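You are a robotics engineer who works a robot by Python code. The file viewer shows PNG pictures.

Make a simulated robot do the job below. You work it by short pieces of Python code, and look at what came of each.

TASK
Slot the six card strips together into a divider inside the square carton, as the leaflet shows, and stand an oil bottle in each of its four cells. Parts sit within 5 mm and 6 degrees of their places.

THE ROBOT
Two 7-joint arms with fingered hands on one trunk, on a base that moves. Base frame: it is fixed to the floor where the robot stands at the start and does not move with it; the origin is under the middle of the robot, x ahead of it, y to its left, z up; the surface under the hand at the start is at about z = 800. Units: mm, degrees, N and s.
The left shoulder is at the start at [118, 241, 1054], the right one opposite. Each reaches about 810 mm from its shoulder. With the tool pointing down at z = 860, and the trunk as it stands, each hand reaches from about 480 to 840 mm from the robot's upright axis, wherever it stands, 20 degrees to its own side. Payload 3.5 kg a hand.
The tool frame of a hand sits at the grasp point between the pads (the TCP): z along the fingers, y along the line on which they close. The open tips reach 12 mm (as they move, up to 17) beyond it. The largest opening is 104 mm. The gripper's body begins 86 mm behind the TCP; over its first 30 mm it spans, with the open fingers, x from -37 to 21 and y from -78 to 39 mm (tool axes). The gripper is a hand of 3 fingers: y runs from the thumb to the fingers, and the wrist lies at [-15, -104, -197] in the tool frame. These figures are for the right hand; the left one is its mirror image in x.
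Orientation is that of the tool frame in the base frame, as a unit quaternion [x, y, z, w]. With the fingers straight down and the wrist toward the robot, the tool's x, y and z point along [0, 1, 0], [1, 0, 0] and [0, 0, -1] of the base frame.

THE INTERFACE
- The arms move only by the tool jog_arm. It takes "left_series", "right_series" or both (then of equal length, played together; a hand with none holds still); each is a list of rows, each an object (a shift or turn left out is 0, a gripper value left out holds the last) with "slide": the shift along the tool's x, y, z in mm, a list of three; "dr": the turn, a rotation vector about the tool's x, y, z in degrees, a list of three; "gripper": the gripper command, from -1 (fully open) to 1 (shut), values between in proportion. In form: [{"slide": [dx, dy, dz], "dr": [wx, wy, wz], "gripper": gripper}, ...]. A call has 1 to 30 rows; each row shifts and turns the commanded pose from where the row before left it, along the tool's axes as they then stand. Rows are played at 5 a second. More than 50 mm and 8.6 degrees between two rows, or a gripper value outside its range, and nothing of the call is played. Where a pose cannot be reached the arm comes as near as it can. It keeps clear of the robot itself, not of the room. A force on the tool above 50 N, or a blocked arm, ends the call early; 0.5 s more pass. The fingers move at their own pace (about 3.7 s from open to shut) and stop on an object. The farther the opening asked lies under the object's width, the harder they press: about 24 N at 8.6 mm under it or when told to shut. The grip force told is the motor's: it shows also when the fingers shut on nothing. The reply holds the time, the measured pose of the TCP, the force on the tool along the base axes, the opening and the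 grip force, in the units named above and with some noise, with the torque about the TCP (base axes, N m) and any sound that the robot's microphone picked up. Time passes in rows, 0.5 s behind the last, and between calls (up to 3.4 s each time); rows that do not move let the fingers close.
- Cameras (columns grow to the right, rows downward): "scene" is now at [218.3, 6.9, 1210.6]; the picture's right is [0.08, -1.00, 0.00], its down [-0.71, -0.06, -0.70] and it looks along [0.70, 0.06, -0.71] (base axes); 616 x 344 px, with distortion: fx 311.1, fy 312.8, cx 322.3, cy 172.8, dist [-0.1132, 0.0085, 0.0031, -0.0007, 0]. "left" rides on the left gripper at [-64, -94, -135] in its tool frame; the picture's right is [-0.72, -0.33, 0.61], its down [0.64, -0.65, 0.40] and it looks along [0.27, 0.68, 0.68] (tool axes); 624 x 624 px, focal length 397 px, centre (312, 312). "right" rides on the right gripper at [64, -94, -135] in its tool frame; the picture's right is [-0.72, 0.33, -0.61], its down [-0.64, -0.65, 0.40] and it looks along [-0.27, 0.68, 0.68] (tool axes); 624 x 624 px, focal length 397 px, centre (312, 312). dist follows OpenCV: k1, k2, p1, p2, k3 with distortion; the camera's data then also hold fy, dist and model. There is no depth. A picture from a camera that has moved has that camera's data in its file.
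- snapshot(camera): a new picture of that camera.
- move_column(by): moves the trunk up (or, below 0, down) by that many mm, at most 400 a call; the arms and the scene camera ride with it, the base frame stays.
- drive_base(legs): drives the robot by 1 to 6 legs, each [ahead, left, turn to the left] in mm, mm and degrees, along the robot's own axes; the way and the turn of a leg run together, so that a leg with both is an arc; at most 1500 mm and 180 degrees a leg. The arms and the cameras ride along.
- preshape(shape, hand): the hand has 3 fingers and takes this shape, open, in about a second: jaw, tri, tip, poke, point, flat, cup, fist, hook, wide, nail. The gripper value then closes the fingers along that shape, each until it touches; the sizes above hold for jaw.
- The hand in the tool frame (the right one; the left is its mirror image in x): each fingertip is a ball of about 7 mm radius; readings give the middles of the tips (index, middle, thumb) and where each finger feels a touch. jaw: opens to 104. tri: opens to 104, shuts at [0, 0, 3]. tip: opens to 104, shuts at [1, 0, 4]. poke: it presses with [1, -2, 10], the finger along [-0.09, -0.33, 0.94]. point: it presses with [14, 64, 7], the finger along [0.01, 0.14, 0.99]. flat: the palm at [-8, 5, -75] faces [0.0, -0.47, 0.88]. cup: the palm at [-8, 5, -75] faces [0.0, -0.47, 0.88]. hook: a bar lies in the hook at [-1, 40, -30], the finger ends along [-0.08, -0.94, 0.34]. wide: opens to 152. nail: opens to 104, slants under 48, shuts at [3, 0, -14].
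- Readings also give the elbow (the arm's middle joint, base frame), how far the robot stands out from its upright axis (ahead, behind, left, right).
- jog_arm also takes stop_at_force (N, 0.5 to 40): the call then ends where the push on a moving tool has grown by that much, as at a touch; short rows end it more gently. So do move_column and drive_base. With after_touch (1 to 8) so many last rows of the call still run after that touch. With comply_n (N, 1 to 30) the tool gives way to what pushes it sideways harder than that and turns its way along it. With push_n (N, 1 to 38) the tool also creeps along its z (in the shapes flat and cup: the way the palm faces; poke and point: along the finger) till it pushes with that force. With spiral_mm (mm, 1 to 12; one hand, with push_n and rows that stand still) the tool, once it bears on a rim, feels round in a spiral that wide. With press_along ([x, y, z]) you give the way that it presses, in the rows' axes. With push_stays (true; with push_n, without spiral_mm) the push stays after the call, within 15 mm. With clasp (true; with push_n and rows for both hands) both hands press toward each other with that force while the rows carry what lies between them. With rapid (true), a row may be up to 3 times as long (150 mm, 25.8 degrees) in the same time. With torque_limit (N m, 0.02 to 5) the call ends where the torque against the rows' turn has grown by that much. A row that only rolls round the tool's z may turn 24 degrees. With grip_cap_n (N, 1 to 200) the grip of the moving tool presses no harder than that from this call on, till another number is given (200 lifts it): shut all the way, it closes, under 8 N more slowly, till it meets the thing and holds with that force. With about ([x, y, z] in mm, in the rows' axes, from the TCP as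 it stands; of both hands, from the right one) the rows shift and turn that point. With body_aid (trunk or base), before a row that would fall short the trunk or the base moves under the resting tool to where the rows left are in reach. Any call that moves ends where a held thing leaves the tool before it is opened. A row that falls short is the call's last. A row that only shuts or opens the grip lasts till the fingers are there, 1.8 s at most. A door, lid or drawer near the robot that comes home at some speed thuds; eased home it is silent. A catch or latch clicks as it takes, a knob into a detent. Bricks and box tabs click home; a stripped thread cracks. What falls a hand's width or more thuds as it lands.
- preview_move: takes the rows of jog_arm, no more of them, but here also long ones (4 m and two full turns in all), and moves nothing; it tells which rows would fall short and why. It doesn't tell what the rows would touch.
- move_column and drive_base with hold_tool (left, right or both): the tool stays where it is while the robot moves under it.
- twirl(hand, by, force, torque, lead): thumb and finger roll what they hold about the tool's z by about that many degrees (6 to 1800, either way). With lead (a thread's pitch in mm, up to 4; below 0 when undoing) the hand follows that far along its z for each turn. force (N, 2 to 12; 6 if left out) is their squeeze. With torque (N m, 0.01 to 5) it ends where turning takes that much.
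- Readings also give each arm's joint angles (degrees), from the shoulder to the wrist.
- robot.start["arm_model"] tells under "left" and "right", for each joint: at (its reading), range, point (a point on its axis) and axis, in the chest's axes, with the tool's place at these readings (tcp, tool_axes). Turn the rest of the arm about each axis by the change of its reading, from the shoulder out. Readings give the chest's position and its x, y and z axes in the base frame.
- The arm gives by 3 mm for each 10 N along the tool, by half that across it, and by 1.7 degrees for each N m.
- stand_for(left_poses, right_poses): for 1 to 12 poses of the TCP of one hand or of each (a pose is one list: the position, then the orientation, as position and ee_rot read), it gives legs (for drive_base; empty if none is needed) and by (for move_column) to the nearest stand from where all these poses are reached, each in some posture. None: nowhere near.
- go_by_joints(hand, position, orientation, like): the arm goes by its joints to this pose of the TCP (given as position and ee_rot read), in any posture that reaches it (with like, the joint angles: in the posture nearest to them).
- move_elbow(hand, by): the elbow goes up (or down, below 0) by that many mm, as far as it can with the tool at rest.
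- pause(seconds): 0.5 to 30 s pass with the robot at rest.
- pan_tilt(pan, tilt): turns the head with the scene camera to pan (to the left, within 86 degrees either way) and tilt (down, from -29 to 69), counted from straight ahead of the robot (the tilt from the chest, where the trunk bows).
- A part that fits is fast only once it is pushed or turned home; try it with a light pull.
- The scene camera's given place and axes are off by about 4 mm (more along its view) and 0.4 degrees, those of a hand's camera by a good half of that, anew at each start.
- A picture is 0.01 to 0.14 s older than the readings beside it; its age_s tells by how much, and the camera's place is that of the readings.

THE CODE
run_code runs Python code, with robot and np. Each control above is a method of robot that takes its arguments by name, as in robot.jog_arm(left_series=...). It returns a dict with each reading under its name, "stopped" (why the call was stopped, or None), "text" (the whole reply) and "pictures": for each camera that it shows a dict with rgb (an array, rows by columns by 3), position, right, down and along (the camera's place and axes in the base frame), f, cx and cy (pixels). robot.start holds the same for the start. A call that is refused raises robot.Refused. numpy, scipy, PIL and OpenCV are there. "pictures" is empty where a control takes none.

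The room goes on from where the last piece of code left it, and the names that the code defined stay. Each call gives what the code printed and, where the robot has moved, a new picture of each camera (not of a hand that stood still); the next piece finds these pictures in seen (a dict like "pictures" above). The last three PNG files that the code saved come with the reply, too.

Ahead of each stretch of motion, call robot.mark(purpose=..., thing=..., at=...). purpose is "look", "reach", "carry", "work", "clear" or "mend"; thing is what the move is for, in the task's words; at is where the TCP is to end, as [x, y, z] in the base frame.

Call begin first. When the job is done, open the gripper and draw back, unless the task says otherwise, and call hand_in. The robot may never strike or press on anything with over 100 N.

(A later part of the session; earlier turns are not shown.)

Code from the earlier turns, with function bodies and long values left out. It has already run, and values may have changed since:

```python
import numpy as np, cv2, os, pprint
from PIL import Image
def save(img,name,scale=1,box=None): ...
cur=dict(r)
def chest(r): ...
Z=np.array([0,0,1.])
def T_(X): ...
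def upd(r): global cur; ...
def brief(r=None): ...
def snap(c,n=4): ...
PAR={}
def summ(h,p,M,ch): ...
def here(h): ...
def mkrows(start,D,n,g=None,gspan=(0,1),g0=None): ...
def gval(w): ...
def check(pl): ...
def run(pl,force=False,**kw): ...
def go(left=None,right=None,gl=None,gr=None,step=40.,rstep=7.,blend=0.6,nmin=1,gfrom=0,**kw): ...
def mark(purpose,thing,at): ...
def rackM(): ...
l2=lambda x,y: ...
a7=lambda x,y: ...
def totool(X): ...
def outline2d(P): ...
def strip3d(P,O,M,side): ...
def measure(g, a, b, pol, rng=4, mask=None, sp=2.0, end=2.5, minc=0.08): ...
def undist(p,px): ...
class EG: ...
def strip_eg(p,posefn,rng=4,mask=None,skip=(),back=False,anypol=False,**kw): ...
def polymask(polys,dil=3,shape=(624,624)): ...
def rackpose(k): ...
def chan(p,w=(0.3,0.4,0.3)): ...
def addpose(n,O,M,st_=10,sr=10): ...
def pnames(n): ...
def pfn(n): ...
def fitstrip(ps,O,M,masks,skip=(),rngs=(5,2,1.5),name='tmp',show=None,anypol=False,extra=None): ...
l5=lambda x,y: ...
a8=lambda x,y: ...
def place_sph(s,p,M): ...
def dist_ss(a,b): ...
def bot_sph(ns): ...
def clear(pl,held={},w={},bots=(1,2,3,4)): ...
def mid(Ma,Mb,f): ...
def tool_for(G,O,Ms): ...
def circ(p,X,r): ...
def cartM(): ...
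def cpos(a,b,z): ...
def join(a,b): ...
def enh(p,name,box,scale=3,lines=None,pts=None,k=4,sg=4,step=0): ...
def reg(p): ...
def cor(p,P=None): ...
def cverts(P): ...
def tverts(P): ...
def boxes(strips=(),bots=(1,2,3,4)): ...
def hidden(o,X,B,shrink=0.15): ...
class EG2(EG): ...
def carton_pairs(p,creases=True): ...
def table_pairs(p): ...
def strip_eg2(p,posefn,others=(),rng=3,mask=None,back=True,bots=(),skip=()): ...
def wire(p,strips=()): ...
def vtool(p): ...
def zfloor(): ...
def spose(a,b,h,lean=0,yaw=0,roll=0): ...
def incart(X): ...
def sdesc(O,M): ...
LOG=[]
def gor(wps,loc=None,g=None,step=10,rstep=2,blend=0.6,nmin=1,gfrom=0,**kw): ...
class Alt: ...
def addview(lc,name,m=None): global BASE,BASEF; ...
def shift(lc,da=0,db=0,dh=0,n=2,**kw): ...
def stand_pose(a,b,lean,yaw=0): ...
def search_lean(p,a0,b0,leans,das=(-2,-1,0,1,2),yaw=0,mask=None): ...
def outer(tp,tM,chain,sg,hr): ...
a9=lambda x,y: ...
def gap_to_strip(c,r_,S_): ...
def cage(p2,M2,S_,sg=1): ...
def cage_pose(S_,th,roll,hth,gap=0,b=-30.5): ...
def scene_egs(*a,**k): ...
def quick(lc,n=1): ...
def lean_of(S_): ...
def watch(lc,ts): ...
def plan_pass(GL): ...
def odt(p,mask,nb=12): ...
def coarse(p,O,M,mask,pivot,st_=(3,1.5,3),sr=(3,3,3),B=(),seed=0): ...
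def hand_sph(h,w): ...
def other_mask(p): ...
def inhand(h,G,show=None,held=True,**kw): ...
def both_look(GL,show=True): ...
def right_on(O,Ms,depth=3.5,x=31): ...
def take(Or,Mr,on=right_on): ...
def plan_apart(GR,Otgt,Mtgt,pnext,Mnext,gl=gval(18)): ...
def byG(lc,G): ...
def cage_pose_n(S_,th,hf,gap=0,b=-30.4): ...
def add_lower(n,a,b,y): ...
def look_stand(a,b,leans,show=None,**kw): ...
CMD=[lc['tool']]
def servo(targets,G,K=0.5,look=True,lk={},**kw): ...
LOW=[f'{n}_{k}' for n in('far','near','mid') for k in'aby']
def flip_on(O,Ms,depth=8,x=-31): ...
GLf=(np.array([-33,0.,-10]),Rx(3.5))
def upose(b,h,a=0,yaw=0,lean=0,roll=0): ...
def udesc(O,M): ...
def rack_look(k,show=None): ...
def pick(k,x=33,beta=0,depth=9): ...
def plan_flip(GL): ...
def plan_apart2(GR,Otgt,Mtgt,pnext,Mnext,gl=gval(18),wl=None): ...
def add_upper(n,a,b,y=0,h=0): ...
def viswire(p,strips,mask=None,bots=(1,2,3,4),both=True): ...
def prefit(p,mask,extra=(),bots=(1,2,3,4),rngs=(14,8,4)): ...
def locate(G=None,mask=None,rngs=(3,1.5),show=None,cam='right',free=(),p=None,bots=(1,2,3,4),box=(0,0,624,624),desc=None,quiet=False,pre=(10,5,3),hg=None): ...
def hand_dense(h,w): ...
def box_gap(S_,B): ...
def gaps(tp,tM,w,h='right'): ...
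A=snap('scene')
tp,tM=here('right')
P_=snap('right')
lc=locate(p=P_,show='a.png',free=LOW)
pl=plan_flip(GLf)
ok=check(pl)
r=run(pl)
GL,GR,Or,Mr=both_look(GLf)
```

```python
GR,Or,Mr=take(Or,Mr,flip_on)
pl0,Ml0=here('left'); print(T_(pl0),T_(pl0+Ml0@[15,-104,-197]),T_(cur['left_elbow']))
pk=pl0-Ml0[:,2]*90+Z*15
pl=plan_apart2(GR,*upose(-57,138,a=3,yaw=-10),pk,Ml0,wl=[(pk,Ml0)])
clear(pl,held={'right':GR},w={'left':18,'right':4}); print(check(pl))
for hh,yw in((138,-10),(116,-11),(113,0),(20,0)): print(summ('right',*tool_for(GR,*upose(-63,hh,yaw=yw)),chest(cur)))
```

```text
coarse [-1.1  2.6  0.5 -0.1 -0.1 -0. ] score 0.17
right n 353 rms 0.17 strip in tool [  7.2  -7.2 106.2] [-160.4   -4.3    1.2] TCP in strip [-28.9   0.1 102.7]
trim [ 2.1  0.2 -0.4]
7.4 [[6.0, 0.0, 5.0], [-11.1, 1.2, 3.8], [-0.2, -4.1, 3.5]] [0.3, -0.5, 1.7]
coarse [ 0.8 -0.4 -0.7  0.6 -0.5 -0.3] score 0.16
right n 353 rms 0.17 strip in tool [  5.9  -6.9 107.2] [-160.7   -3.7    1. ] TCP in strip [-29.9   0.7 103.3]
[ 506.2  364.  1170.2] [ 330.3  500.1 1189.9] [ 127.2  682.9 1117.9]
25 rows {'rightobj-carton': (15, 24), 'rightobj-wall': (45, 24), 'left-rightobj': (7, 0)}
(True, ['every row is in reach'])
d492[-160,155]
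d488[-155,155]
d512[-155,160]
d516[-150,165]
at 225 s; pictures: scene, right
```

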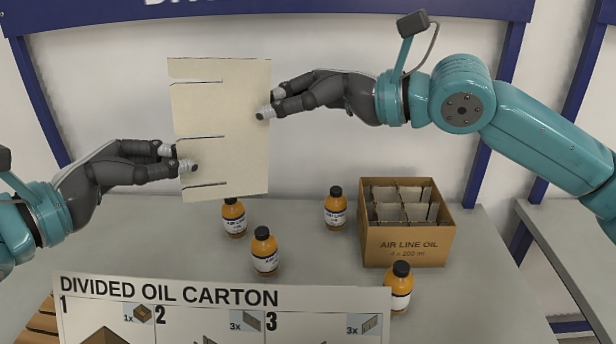

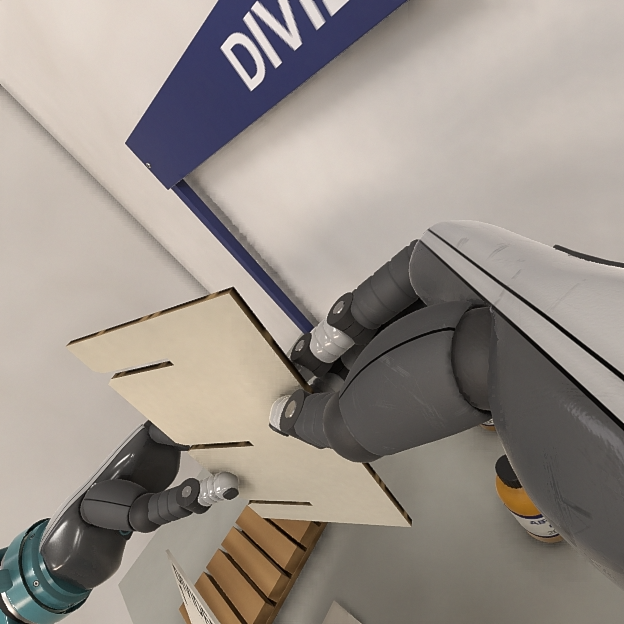

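```python
mark('carry','card strip',pl[1]['right'][-1][0]); r=run(pl)
print(cur['right_grasp_force'],cur.get('right_touch'))
GR,_,_,p=inhand('right',GR); lc=locate(GR,p=p,show='a.png',free=LOW); CMD[0]=lc['tool']; brief()
```

```text
9.7 [[5.4, 1.8, 2.8], [-10.9, 1.8, 3.2], [-0.3, -3.2, 3.0]]
coarse [-0.5  0.7  2.  -0.2  1.4 -0.2] score 0.12
right n 429 rms 0.23 strip in tool [  8.   -6.4 105.7] [-159.3   -3.9    0.6] TCP in strip [-29.8  -0.2 101.9]
fit [(348, 0.22), (47, 0.31), (55, 0.12), (159, 0.19), (75, 0.12), (427, 0.23)] nuis [-2.26, -0.25, -1.51, 0.07, 0.0, 0.1] {'far_a': 65.81, 'far_b': 1.84, 'far_y': 0.18, 'near_a': -65.56, 'near_b': 1.75, 'near_y': 0.29, 'mid_a': 0.56, 'mid_b': 1.79, 'mid_y': 0.04} TCP [-25.96, -53.89, 240.01]
foot a=0.36 b=-59.39 h=137.26 | top a=3.68 b=-59.00 | yaw=-10.34 lean=-0.51 roll=1.66 | in tool [  8.1  -6.4 105.7] [-159.3   -3.9    0.6]
t 231.7 stopped None chest [138.9, 138.6, 1181.4] base [82.3, 140.3, 0.2]
left uvz [ 470.1  446.7 1201.5] F [0.7, 0.7, -0.4] w 16.1 gf 0.0 q [91.0, 66.3, -72.5, 121.6, 75.6, -19.4, 100.6] elbow [  50.6  707.8 1167.2] tips [[-6.1, 15.8, 4.0], [11.1, 15.4, 3.8], [-0.4, -16.5, 3.5]]
right uvz [ 738.5  -32.7 1044.2] F [0.6, -0.2, 0.1] w 2.3 gf 9.7 q [78.5, 64.3, -49.1, 74.7, 97.7, -71.2, -59.5] elbow [ 418.8 -227.8 1146. ] tips [[6.2, 5.8, 3.9], [-10.7, 7.3, 3.2], [-0.1, -7.0, 2.2]]
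right_touch [[5.4, 1.8, 2.8], [-10.9, 1.8, 3.2], [-0.3, -3.2, 3.0]]
left joints allow a turn about the tool's z of [360.0, -150.0]
right joints allow a turn about the tool's z of [240.0, -60.0]
at 232 s; pictures: scene, right, left, a.png
```

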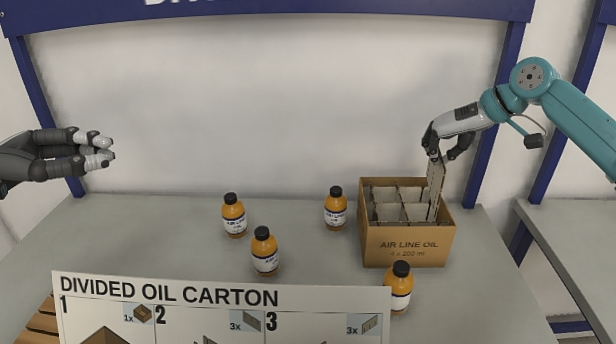

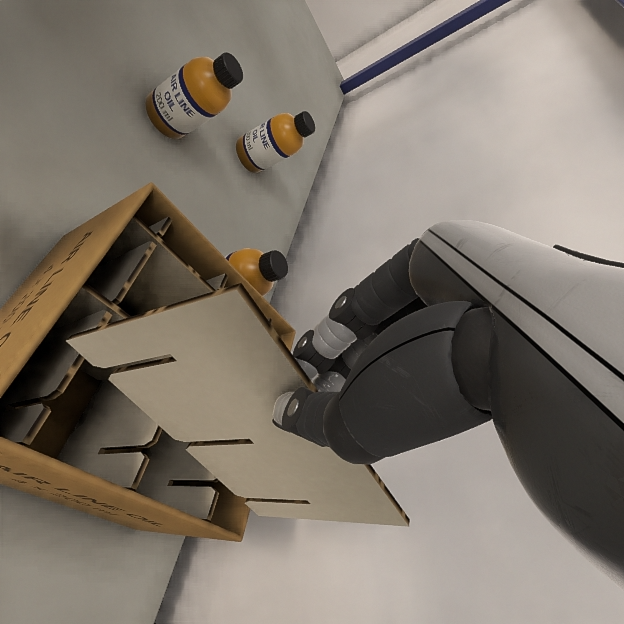

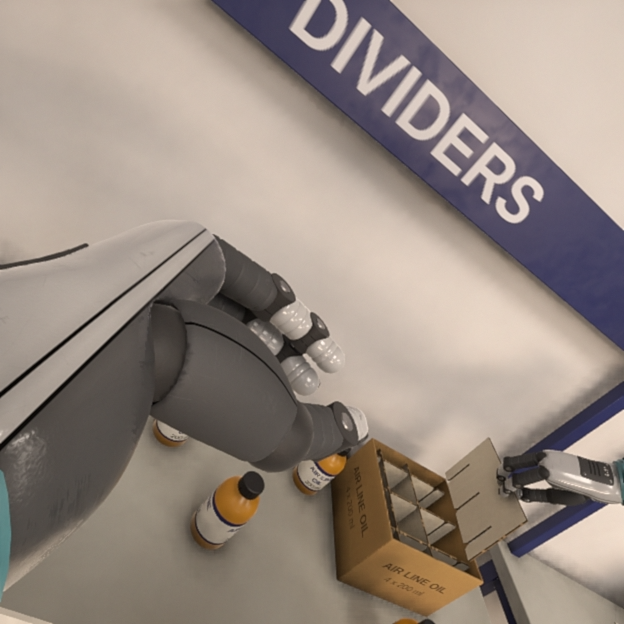

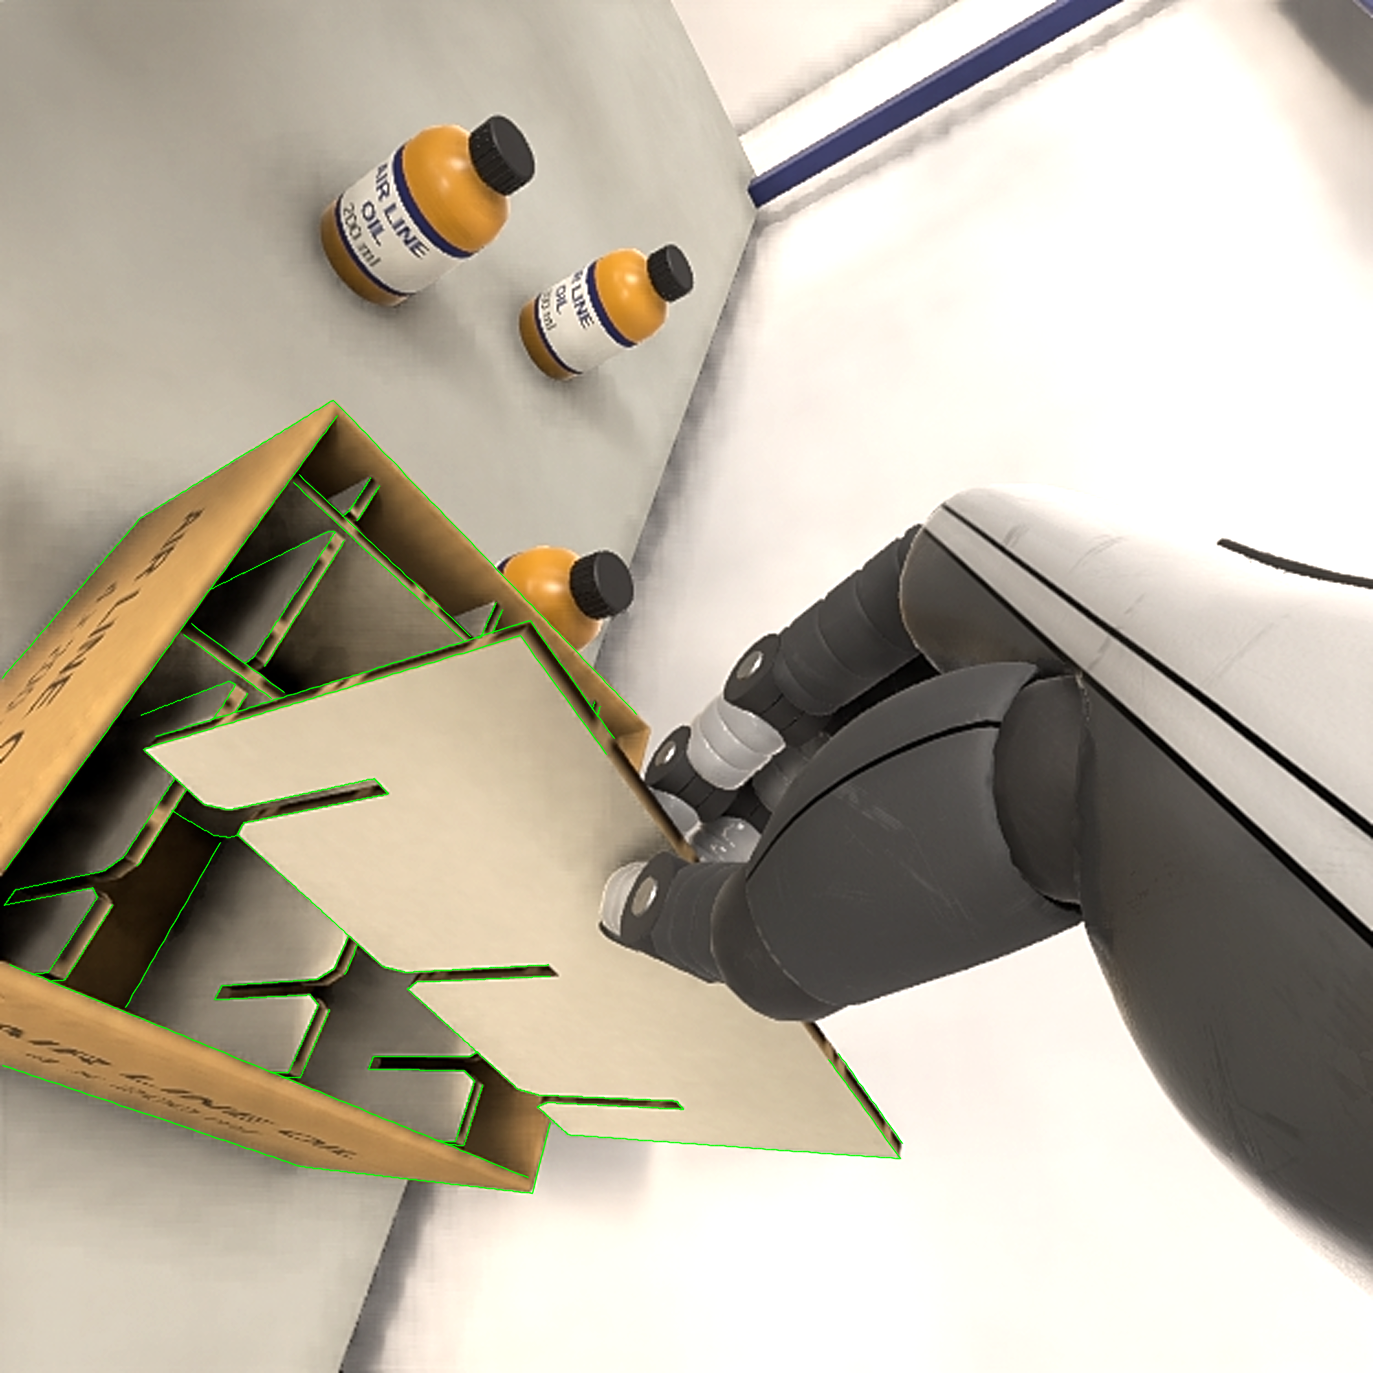

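```python
GR=lc['G']; mark('carry','card strip',tool_for(GR,*upose(-63.3,17))[0])
lc=servo([upose(-60,125,a=0.15,yaw=-11)],GR,step=6,rstep=1,stop_at_force=3)
f=incart(lc['S'][0])
if abs(f[0])<1.8 and not cur['stopped']:
    lc=servo([upose(-61,116,a=0.15,yaw=-11)],GR,step=3,rstep=1,stop_at_force=2.5)
    f=incart(lc['S'][0])
    if abs(f[0])<2 and 113<f[2]<118 and not cur['stopped'] and np.linalg.norm(lc['G'][0]-GR[0])<1:
        lc=servo([upose(-63.3,113.5,a=0.1,yaw=0)],GR,step=3,rstep=2.5,stop_at_force=2.5,lk=dict(show='a.png',free=LOW))
```

```text
fit [(350, 0.2), (46, 0.39), (61, 0.16), (162, 0.2), (69, 0.13), (444, 0.2)] nuis [-0.82, 0.14, -1.09, 0.04, -0.04, 0.14] {} TCP [-30.16, -53.79, 228.07]
foot a=-0.62 b=-58.83 h=126.11 | top a=-0.76 b=-59.13 | yaw=-10.74 lean=0.17 roll=-0.04 | in tool [  8.1  -6.4 105.8] [-159.3   -3.9    0.6]
   arm error [-1.   0.7  1.1] [-0.25, -0.03, -0.19] F [0.4, 0.6, 0.0]
fit [(360, 0.19), (46, 0.38), (43, 0.16), (159, 0.19), (65, 0.12), (278, 0.24)] nuis [0.22, -0.97, -0.39, 0.15, -0.08, 0.09] {} TCP [-30.23, -55.81, 218.37]
foot a=1.30 b=-62.89 h=116.60 | top a=-1.16 b=-61.65 | yaw=-12.21 lean=-0.36 roll=-1.39 | in tool [  5.7  -7.9 106.3] [-160.6   -4.4   -0.8]
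   arm error [-1.  -0.3  0.4] [-0.24, -0.02, -0.23] F [0.0, 0.2, 0.6]
at 235 s; pictures: scene, right
```

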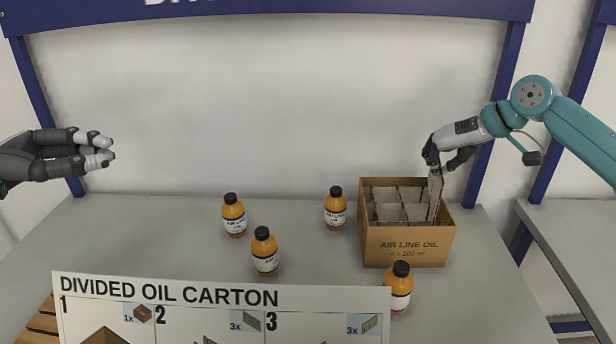

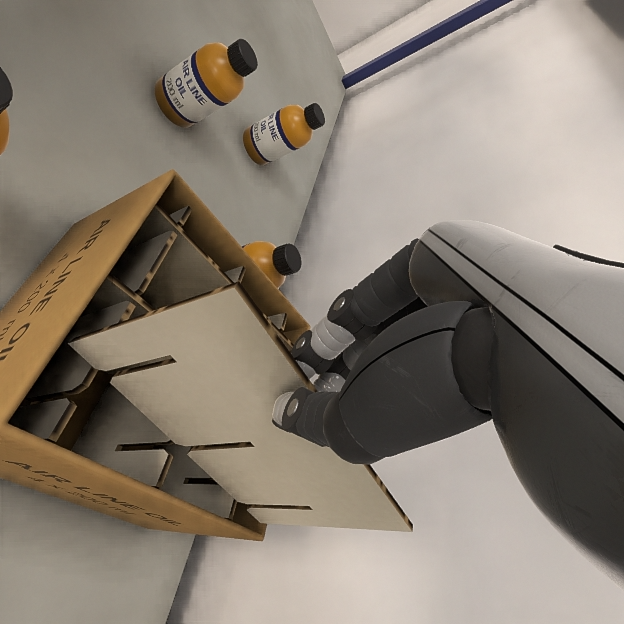

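```python
G2,_,_,p=inhand('right',GR); lc=locate(G2,p=p,show='a.png',box=(0,250,450,624))
O,M=lc['S']
for x in(-88.6,88.6):
    for y in(-2,2): print(x,y,np.round(incart(O+M@[x,y,0]),2))
print(PAR['cW']/2-PAR['cw'],PAR['cH']-PAR['cf'])
enh(p,'b.png',(20,280,140,400),8,k=2)
Lp=snap('left'); enh(Lp,'c.png',(400,430,560,624),6,k=2)
```

```text
coarse [-0.6 -0.3  0.2 -0.5 -1.4 -1.4] score 0.07
right n 442 rms 0.21 strip in tool [  5.8  -8.  106.1] [-160.6   -4.4   -0.7] TCP in strip [-29.8  -0.2 102.4]
fit [(358, 0.18), (46, 0.39), (42, 0.15), (161, 0.2), (65, 0.11), (442, 0.21)] nuis [0.23, -0.97, -0.38, 0.15, -0.08, 0.1] {} TCP [-30.23, -55.81, 218.37]
foot a=1.21 b=-62.95 h=116.75 | top a=-1.24 b=-61.80 | yaw=-12.19 lean=-0.31 roll=-1.37 | in tool [  5.8  -8.  106.1] [-160.6   -4.4   -0.7]
-88.6 -2 [-85.8 -46.2 114.7]
-88.6 2 [-85.  -42.3 114.6]
88.6 -2 [ 87.4 -83.6 118.9]
88.6 2 [ 88.2 -79.7 118.9]
89.9732244162636 119.76145117684757
at 235 s; pictures: a.png, b.png, c.png
```

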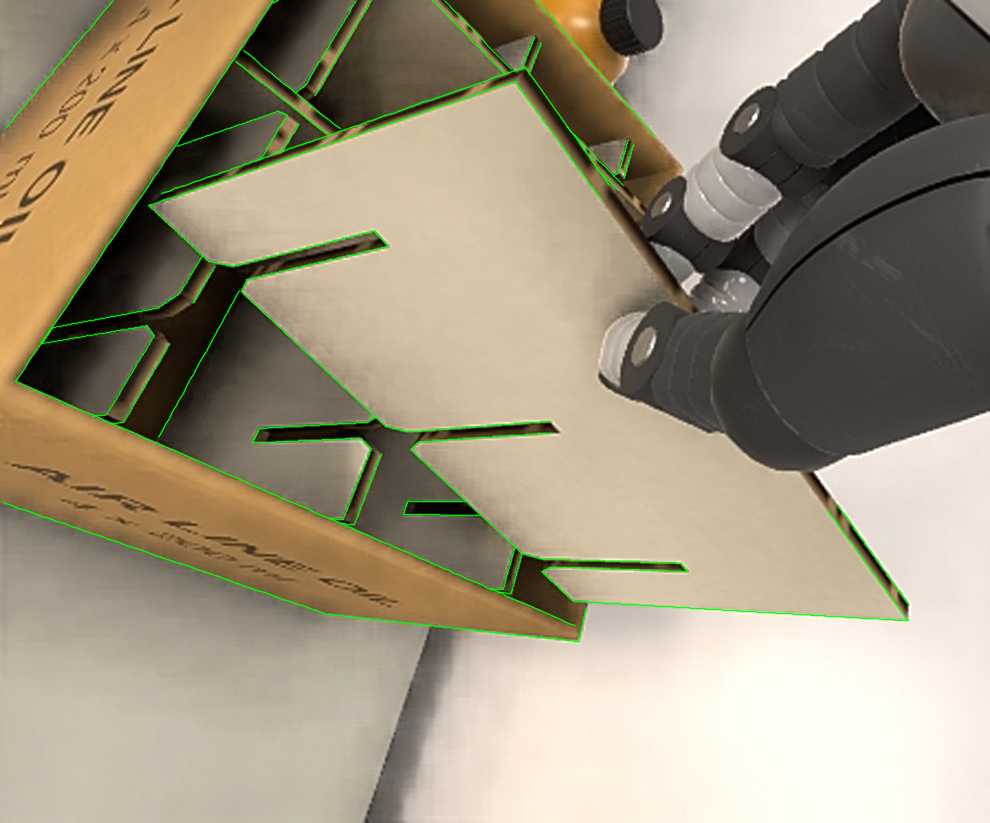

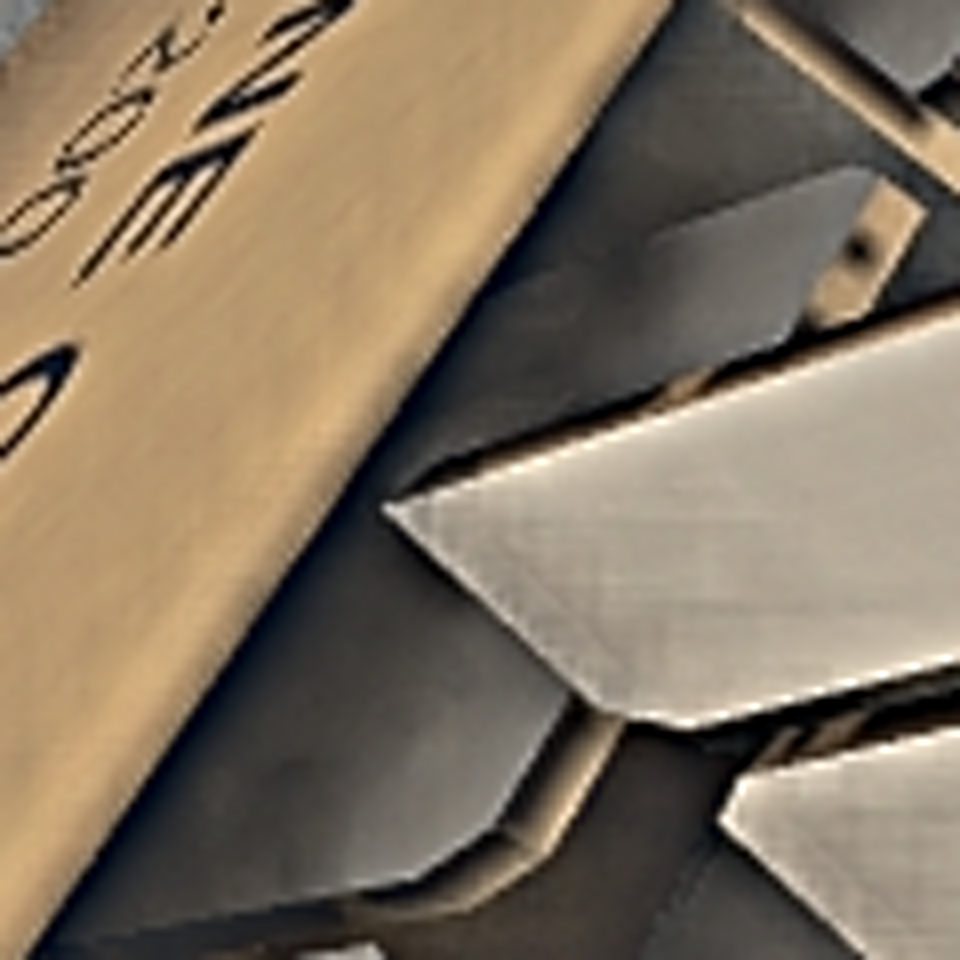

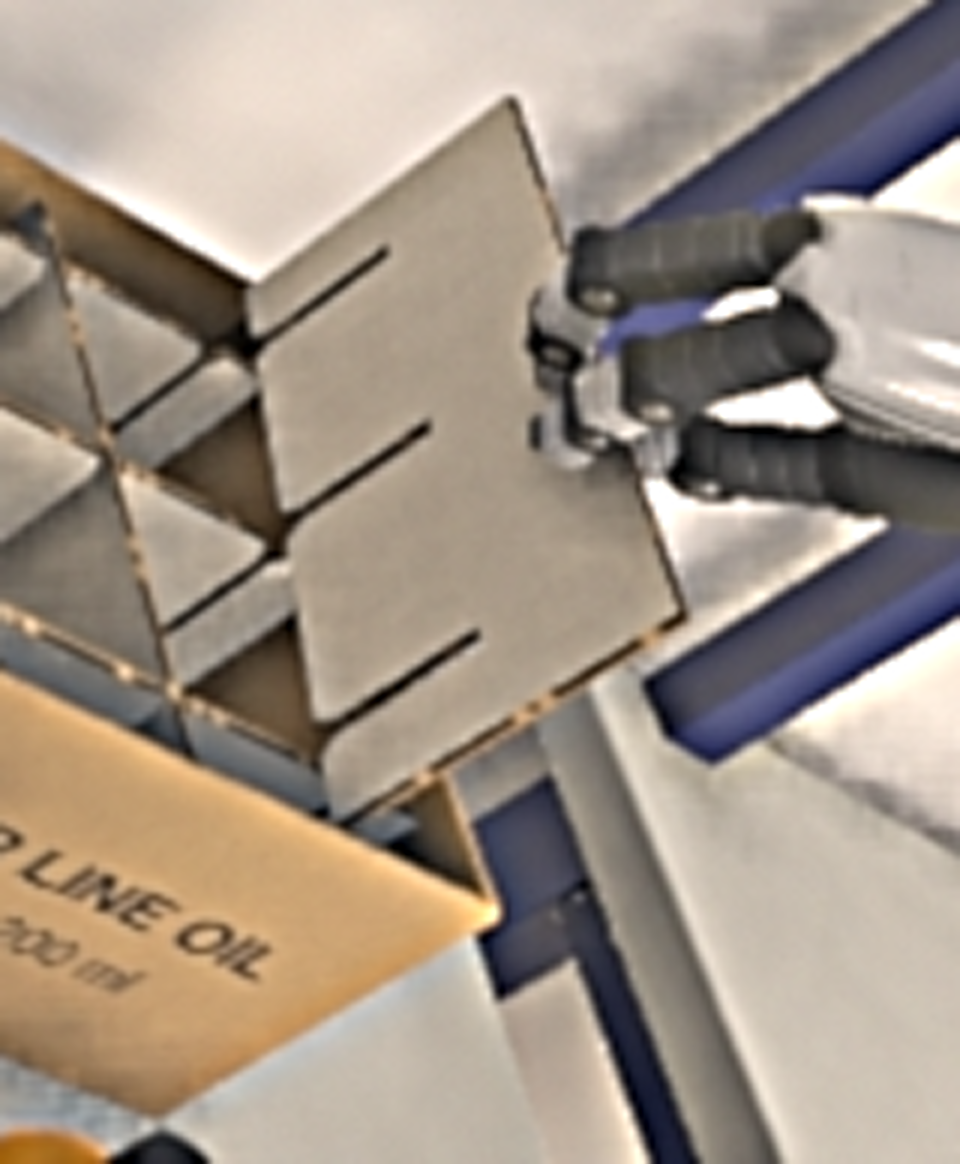

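```python
p0=LOG[-3]['p']; p1=snap('right',10)
a_=cv2.resize(p0['rgb'][320:470,260:380],None,fx=5,fy=5,interpolation=cv2.INTER_CUBIC); b_=cv2.resize(p1['rgb'][320:470,260:380],None,fx=5,fy=5,interpolation=cv2.INTER_CUBIC)
Image.fromarray(np.clip(np.hstack([a_,b_])*1.5,0,255).astype(np.uint8)).save('a.png')
enh(p1,'b.png',(220,490,290,550),14,k=3)
A=snap('scene',10); enh(A,'c.png',(410,160,470,235),13,k=2.5)
brief()
```

```text
t 234.6 stopped None chest [138.8, 138.6, 1181.4] base [82.3, 140.3, 0.2]
left uvz [ 470.1  446.5 1201.5] F [-0.2, 0.5, 0.6] w 16.1 gf 0.0 q [91.0, 66.3, -72.5, 121.6, 75.6, -19.4, 100.6] elbow [  50.6  707.8 1167.2] tips [[-6.1, 15.8, 4.0], [11.1, 15.4, 3.8], [-0.4, -16.5, 3.5]]
right uvz [ 733.7  -34.6 1022.3] F [0.0, 0.2, 0.6] w 0.9 gf 10.3 q [73.2, 67.1, -48.6, 79.0, 98.5, -65.2, -59.9] elbow [ 402.2 -238.2 1133.3] tips [[6.2, 5.8, 3.9], [-10.7, 7.3, 3.2], [0.4, -8.2, 3.2]]
right_touch [[6.5, 1.1, 3.3], [-11.9, 1.7, 3.0], [1.0, -3.3, 3.3]]
right joints allow a turn about the tool's z of [210.0, -110.0]
at 235 s; pictures: a.png, b.png, c.png
```

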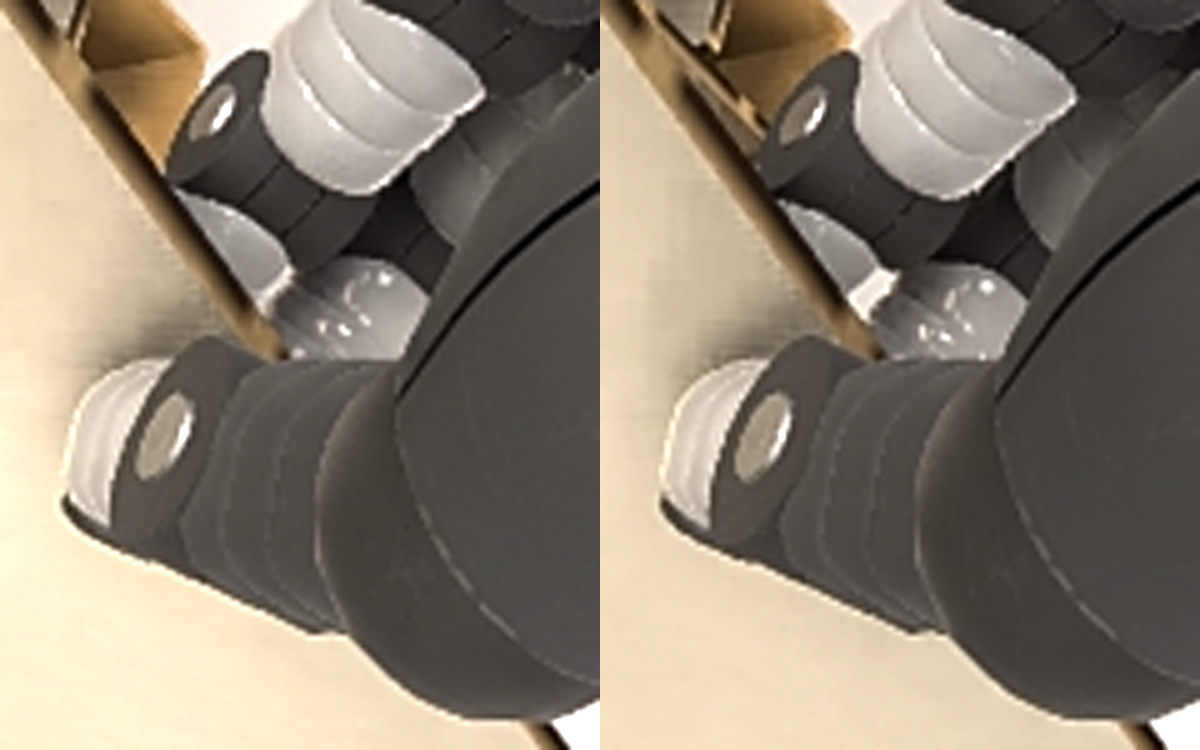

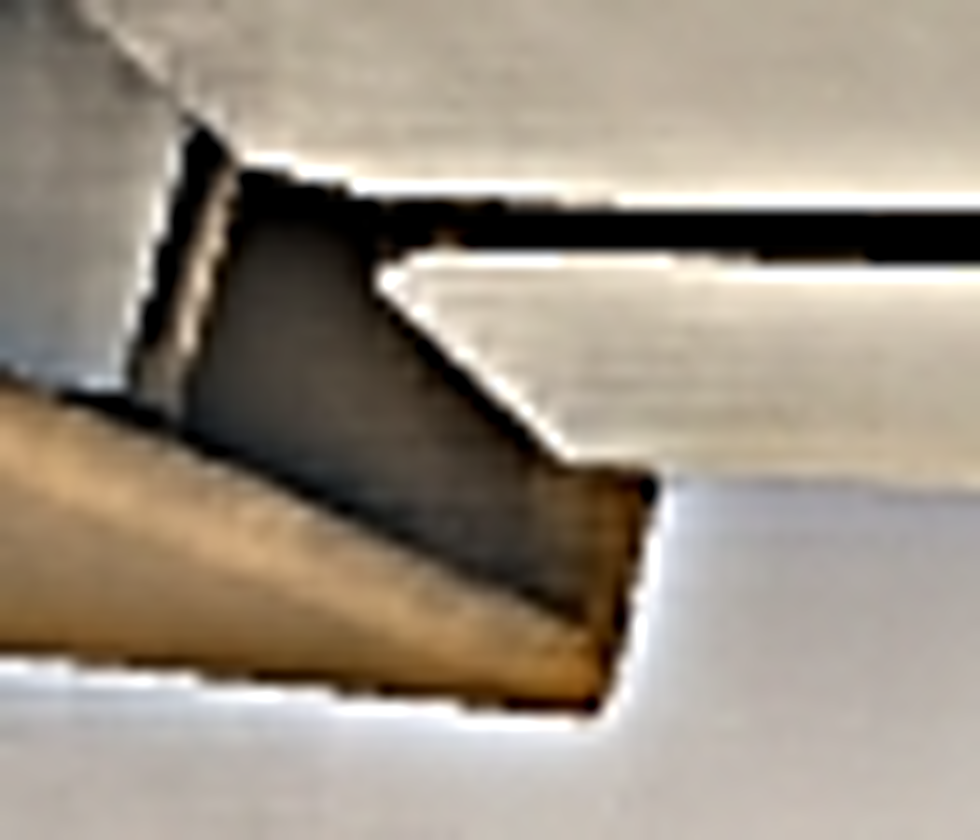

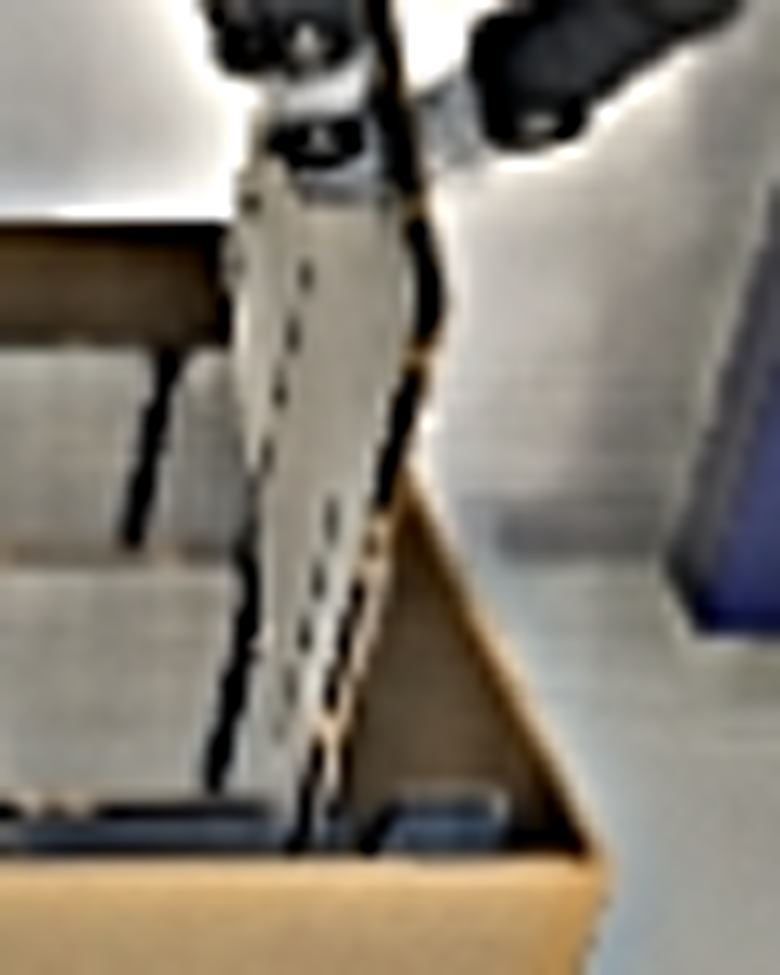

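```python
GR=lc['G']
lc=servo([upose(-62.5,115.5,a=-0.2,yaw=-10),upose(-63.3,113.8,a=0.0,yaw=0)],GR,step=2,rstep=2.5,stop_at_force=2.5,lk=dict(show='a.png',free=LOW))
G2,_,_,p=inhand('right',GR); lc=locate(G2,p=p)
```

```text
fit [(378, 0.21), (33, 0.18), (56, 0.15), (134, 0.21), (62, 0.13), (430, 0.28)] nuis [-0.74, 0.08, -0.8, -0.08, 0.03, 0.12] {'far_a': 66.31, 'far_b': 1.9, 'far_y': 0.42, 'near_a': -65.53, 'near_b': 1.72, 'near_y': 0.31, 'mid_a': 0.6, 'mid_b': 1.89, 'mid_y': 0.03} TCP [-28.52, -64.12, 215.93]
foot a=1.50 b=-64.19 h=113.75 | top a=1.08 b=-63.67 | yaw=0.48 lean=-0.27 roll=-0.21 | in tool [  6.1  -8.4 106. ] [-160.5   -4.8   -0.2]
   arm error [ 1.3 -0.6 -0.2] [-0.07, -0.35, 0.13] F [0.2, 0.2, -0.5]
coarse [ 0.5  0.4  0.6 -0.7  0.6  0.6] score 0.10
right n 431 rms 0.28 strip in tool [  6.1  -8.4 106. ] [-160.5   -4.8   -0.2] TCP in strip [-29.7  -0.2 102.3]
fit [(378, 0.21), (33, 0.18), (56, 0.15), (134, 0.2), (62, 0.13), (431, 0.28)] nuis [-0.73, 0.09, -0.8, -0.08, 0.03, 0.12] {} TCP [-28.52, -64.13, 215.93]
foot a=1.50 b=-64.19 h=113.73 | top a=1.10 b=-63.66 | yaw=0.48 lean=-0.27 roll=-0.21 | in tool [  6.1  -8.4 106. ] [-160.5   -4.8   -0.2]
at 237 s; pictures: scene, right, a.png
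```

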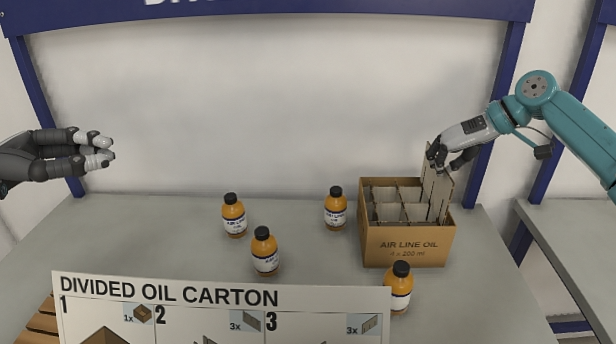

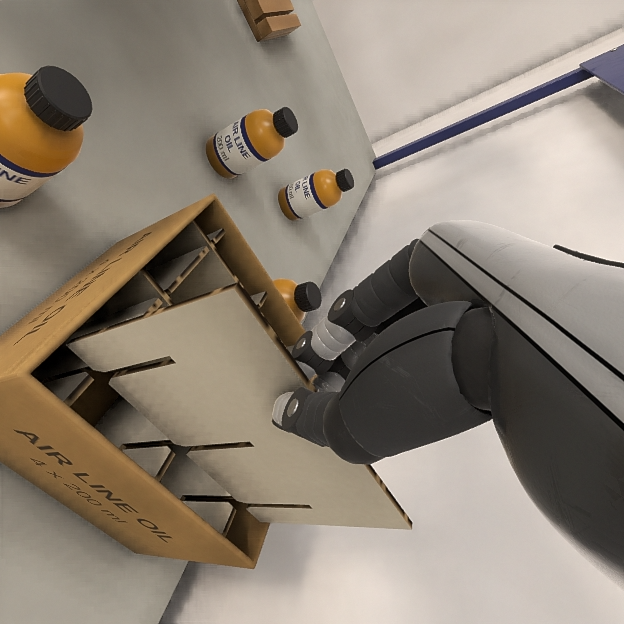

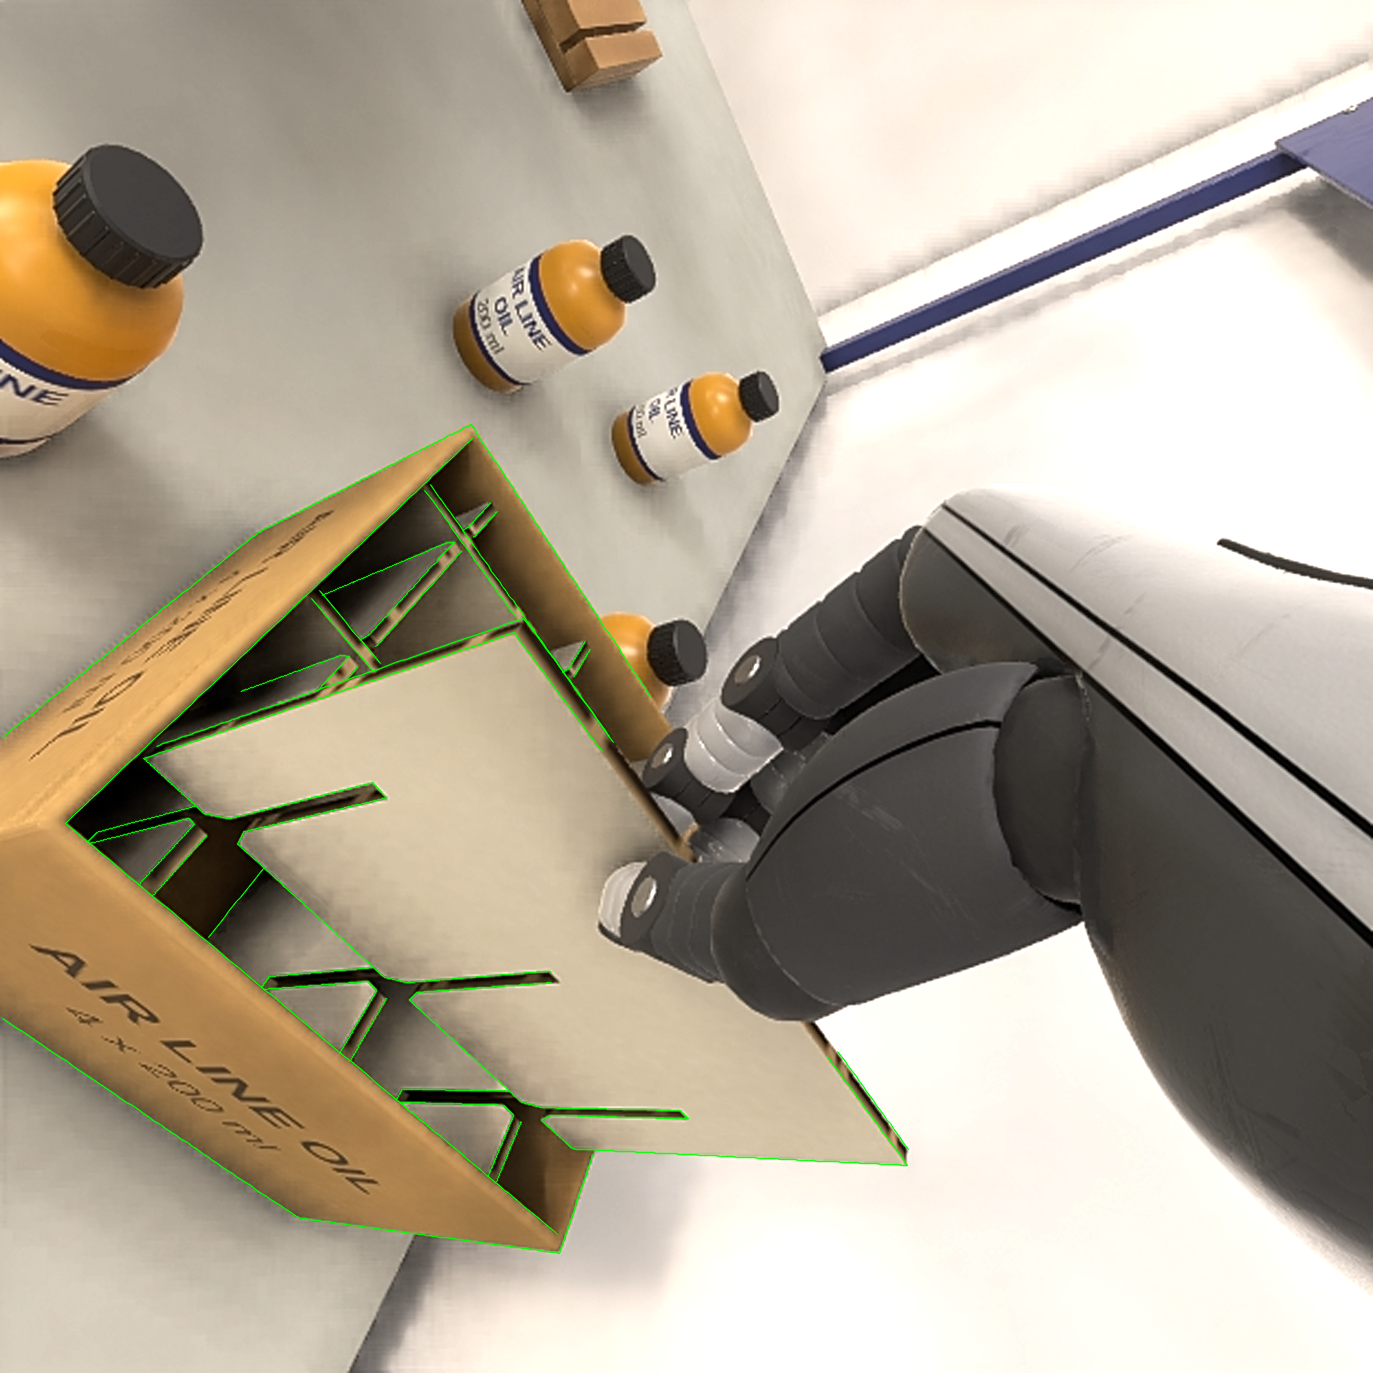

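```python
GR=lc['G']; PV1=lc['p']
lc=servo([upose(-63.2,108,a=0.5,yaw=0.1),upose(-63.2,88,a=0.5,yaw=0.1)],GR,step=2.5,rstep=1,stop_at_force=2.5,lk=dict(show='a.png'))
for h in(20,17,14): print(h,gaps(*tool_for(lc['G'],*upose(-63.2,h)),1)['wb-'],gaps(*tool_for(lc['G'],*upose(-63.2,h)),9)['wb-'])
```

```text
fit [(406, 0.23), (29, 0.22), (33, 0.15), (1, 0.85), (56, 0.15), (366, 0.25)] nuis [0.08, -0.25, -0.5, 0.01, -0.06, 0.05] {} TCP [-29.74, -64.34, 191.75]
foot a=0.39 b=-64.75 h=89.38 | top a=0.08 b=-64.10 | yaw=-0.05 lean=-0.34 roll=-0.16 | in tool [  6.   -8.3 106.2] [-160.5   -4.7   -0.1]
   arm error [-0.6 -0.9  1.4] [0.4, -0.16, 0.01] F [-0.6, 0.6, 0.8]
20 7.1 3.8
17 5.2 1.9
14 3.4 0.0
at 240 s; pictures: scene, right, a.png
```

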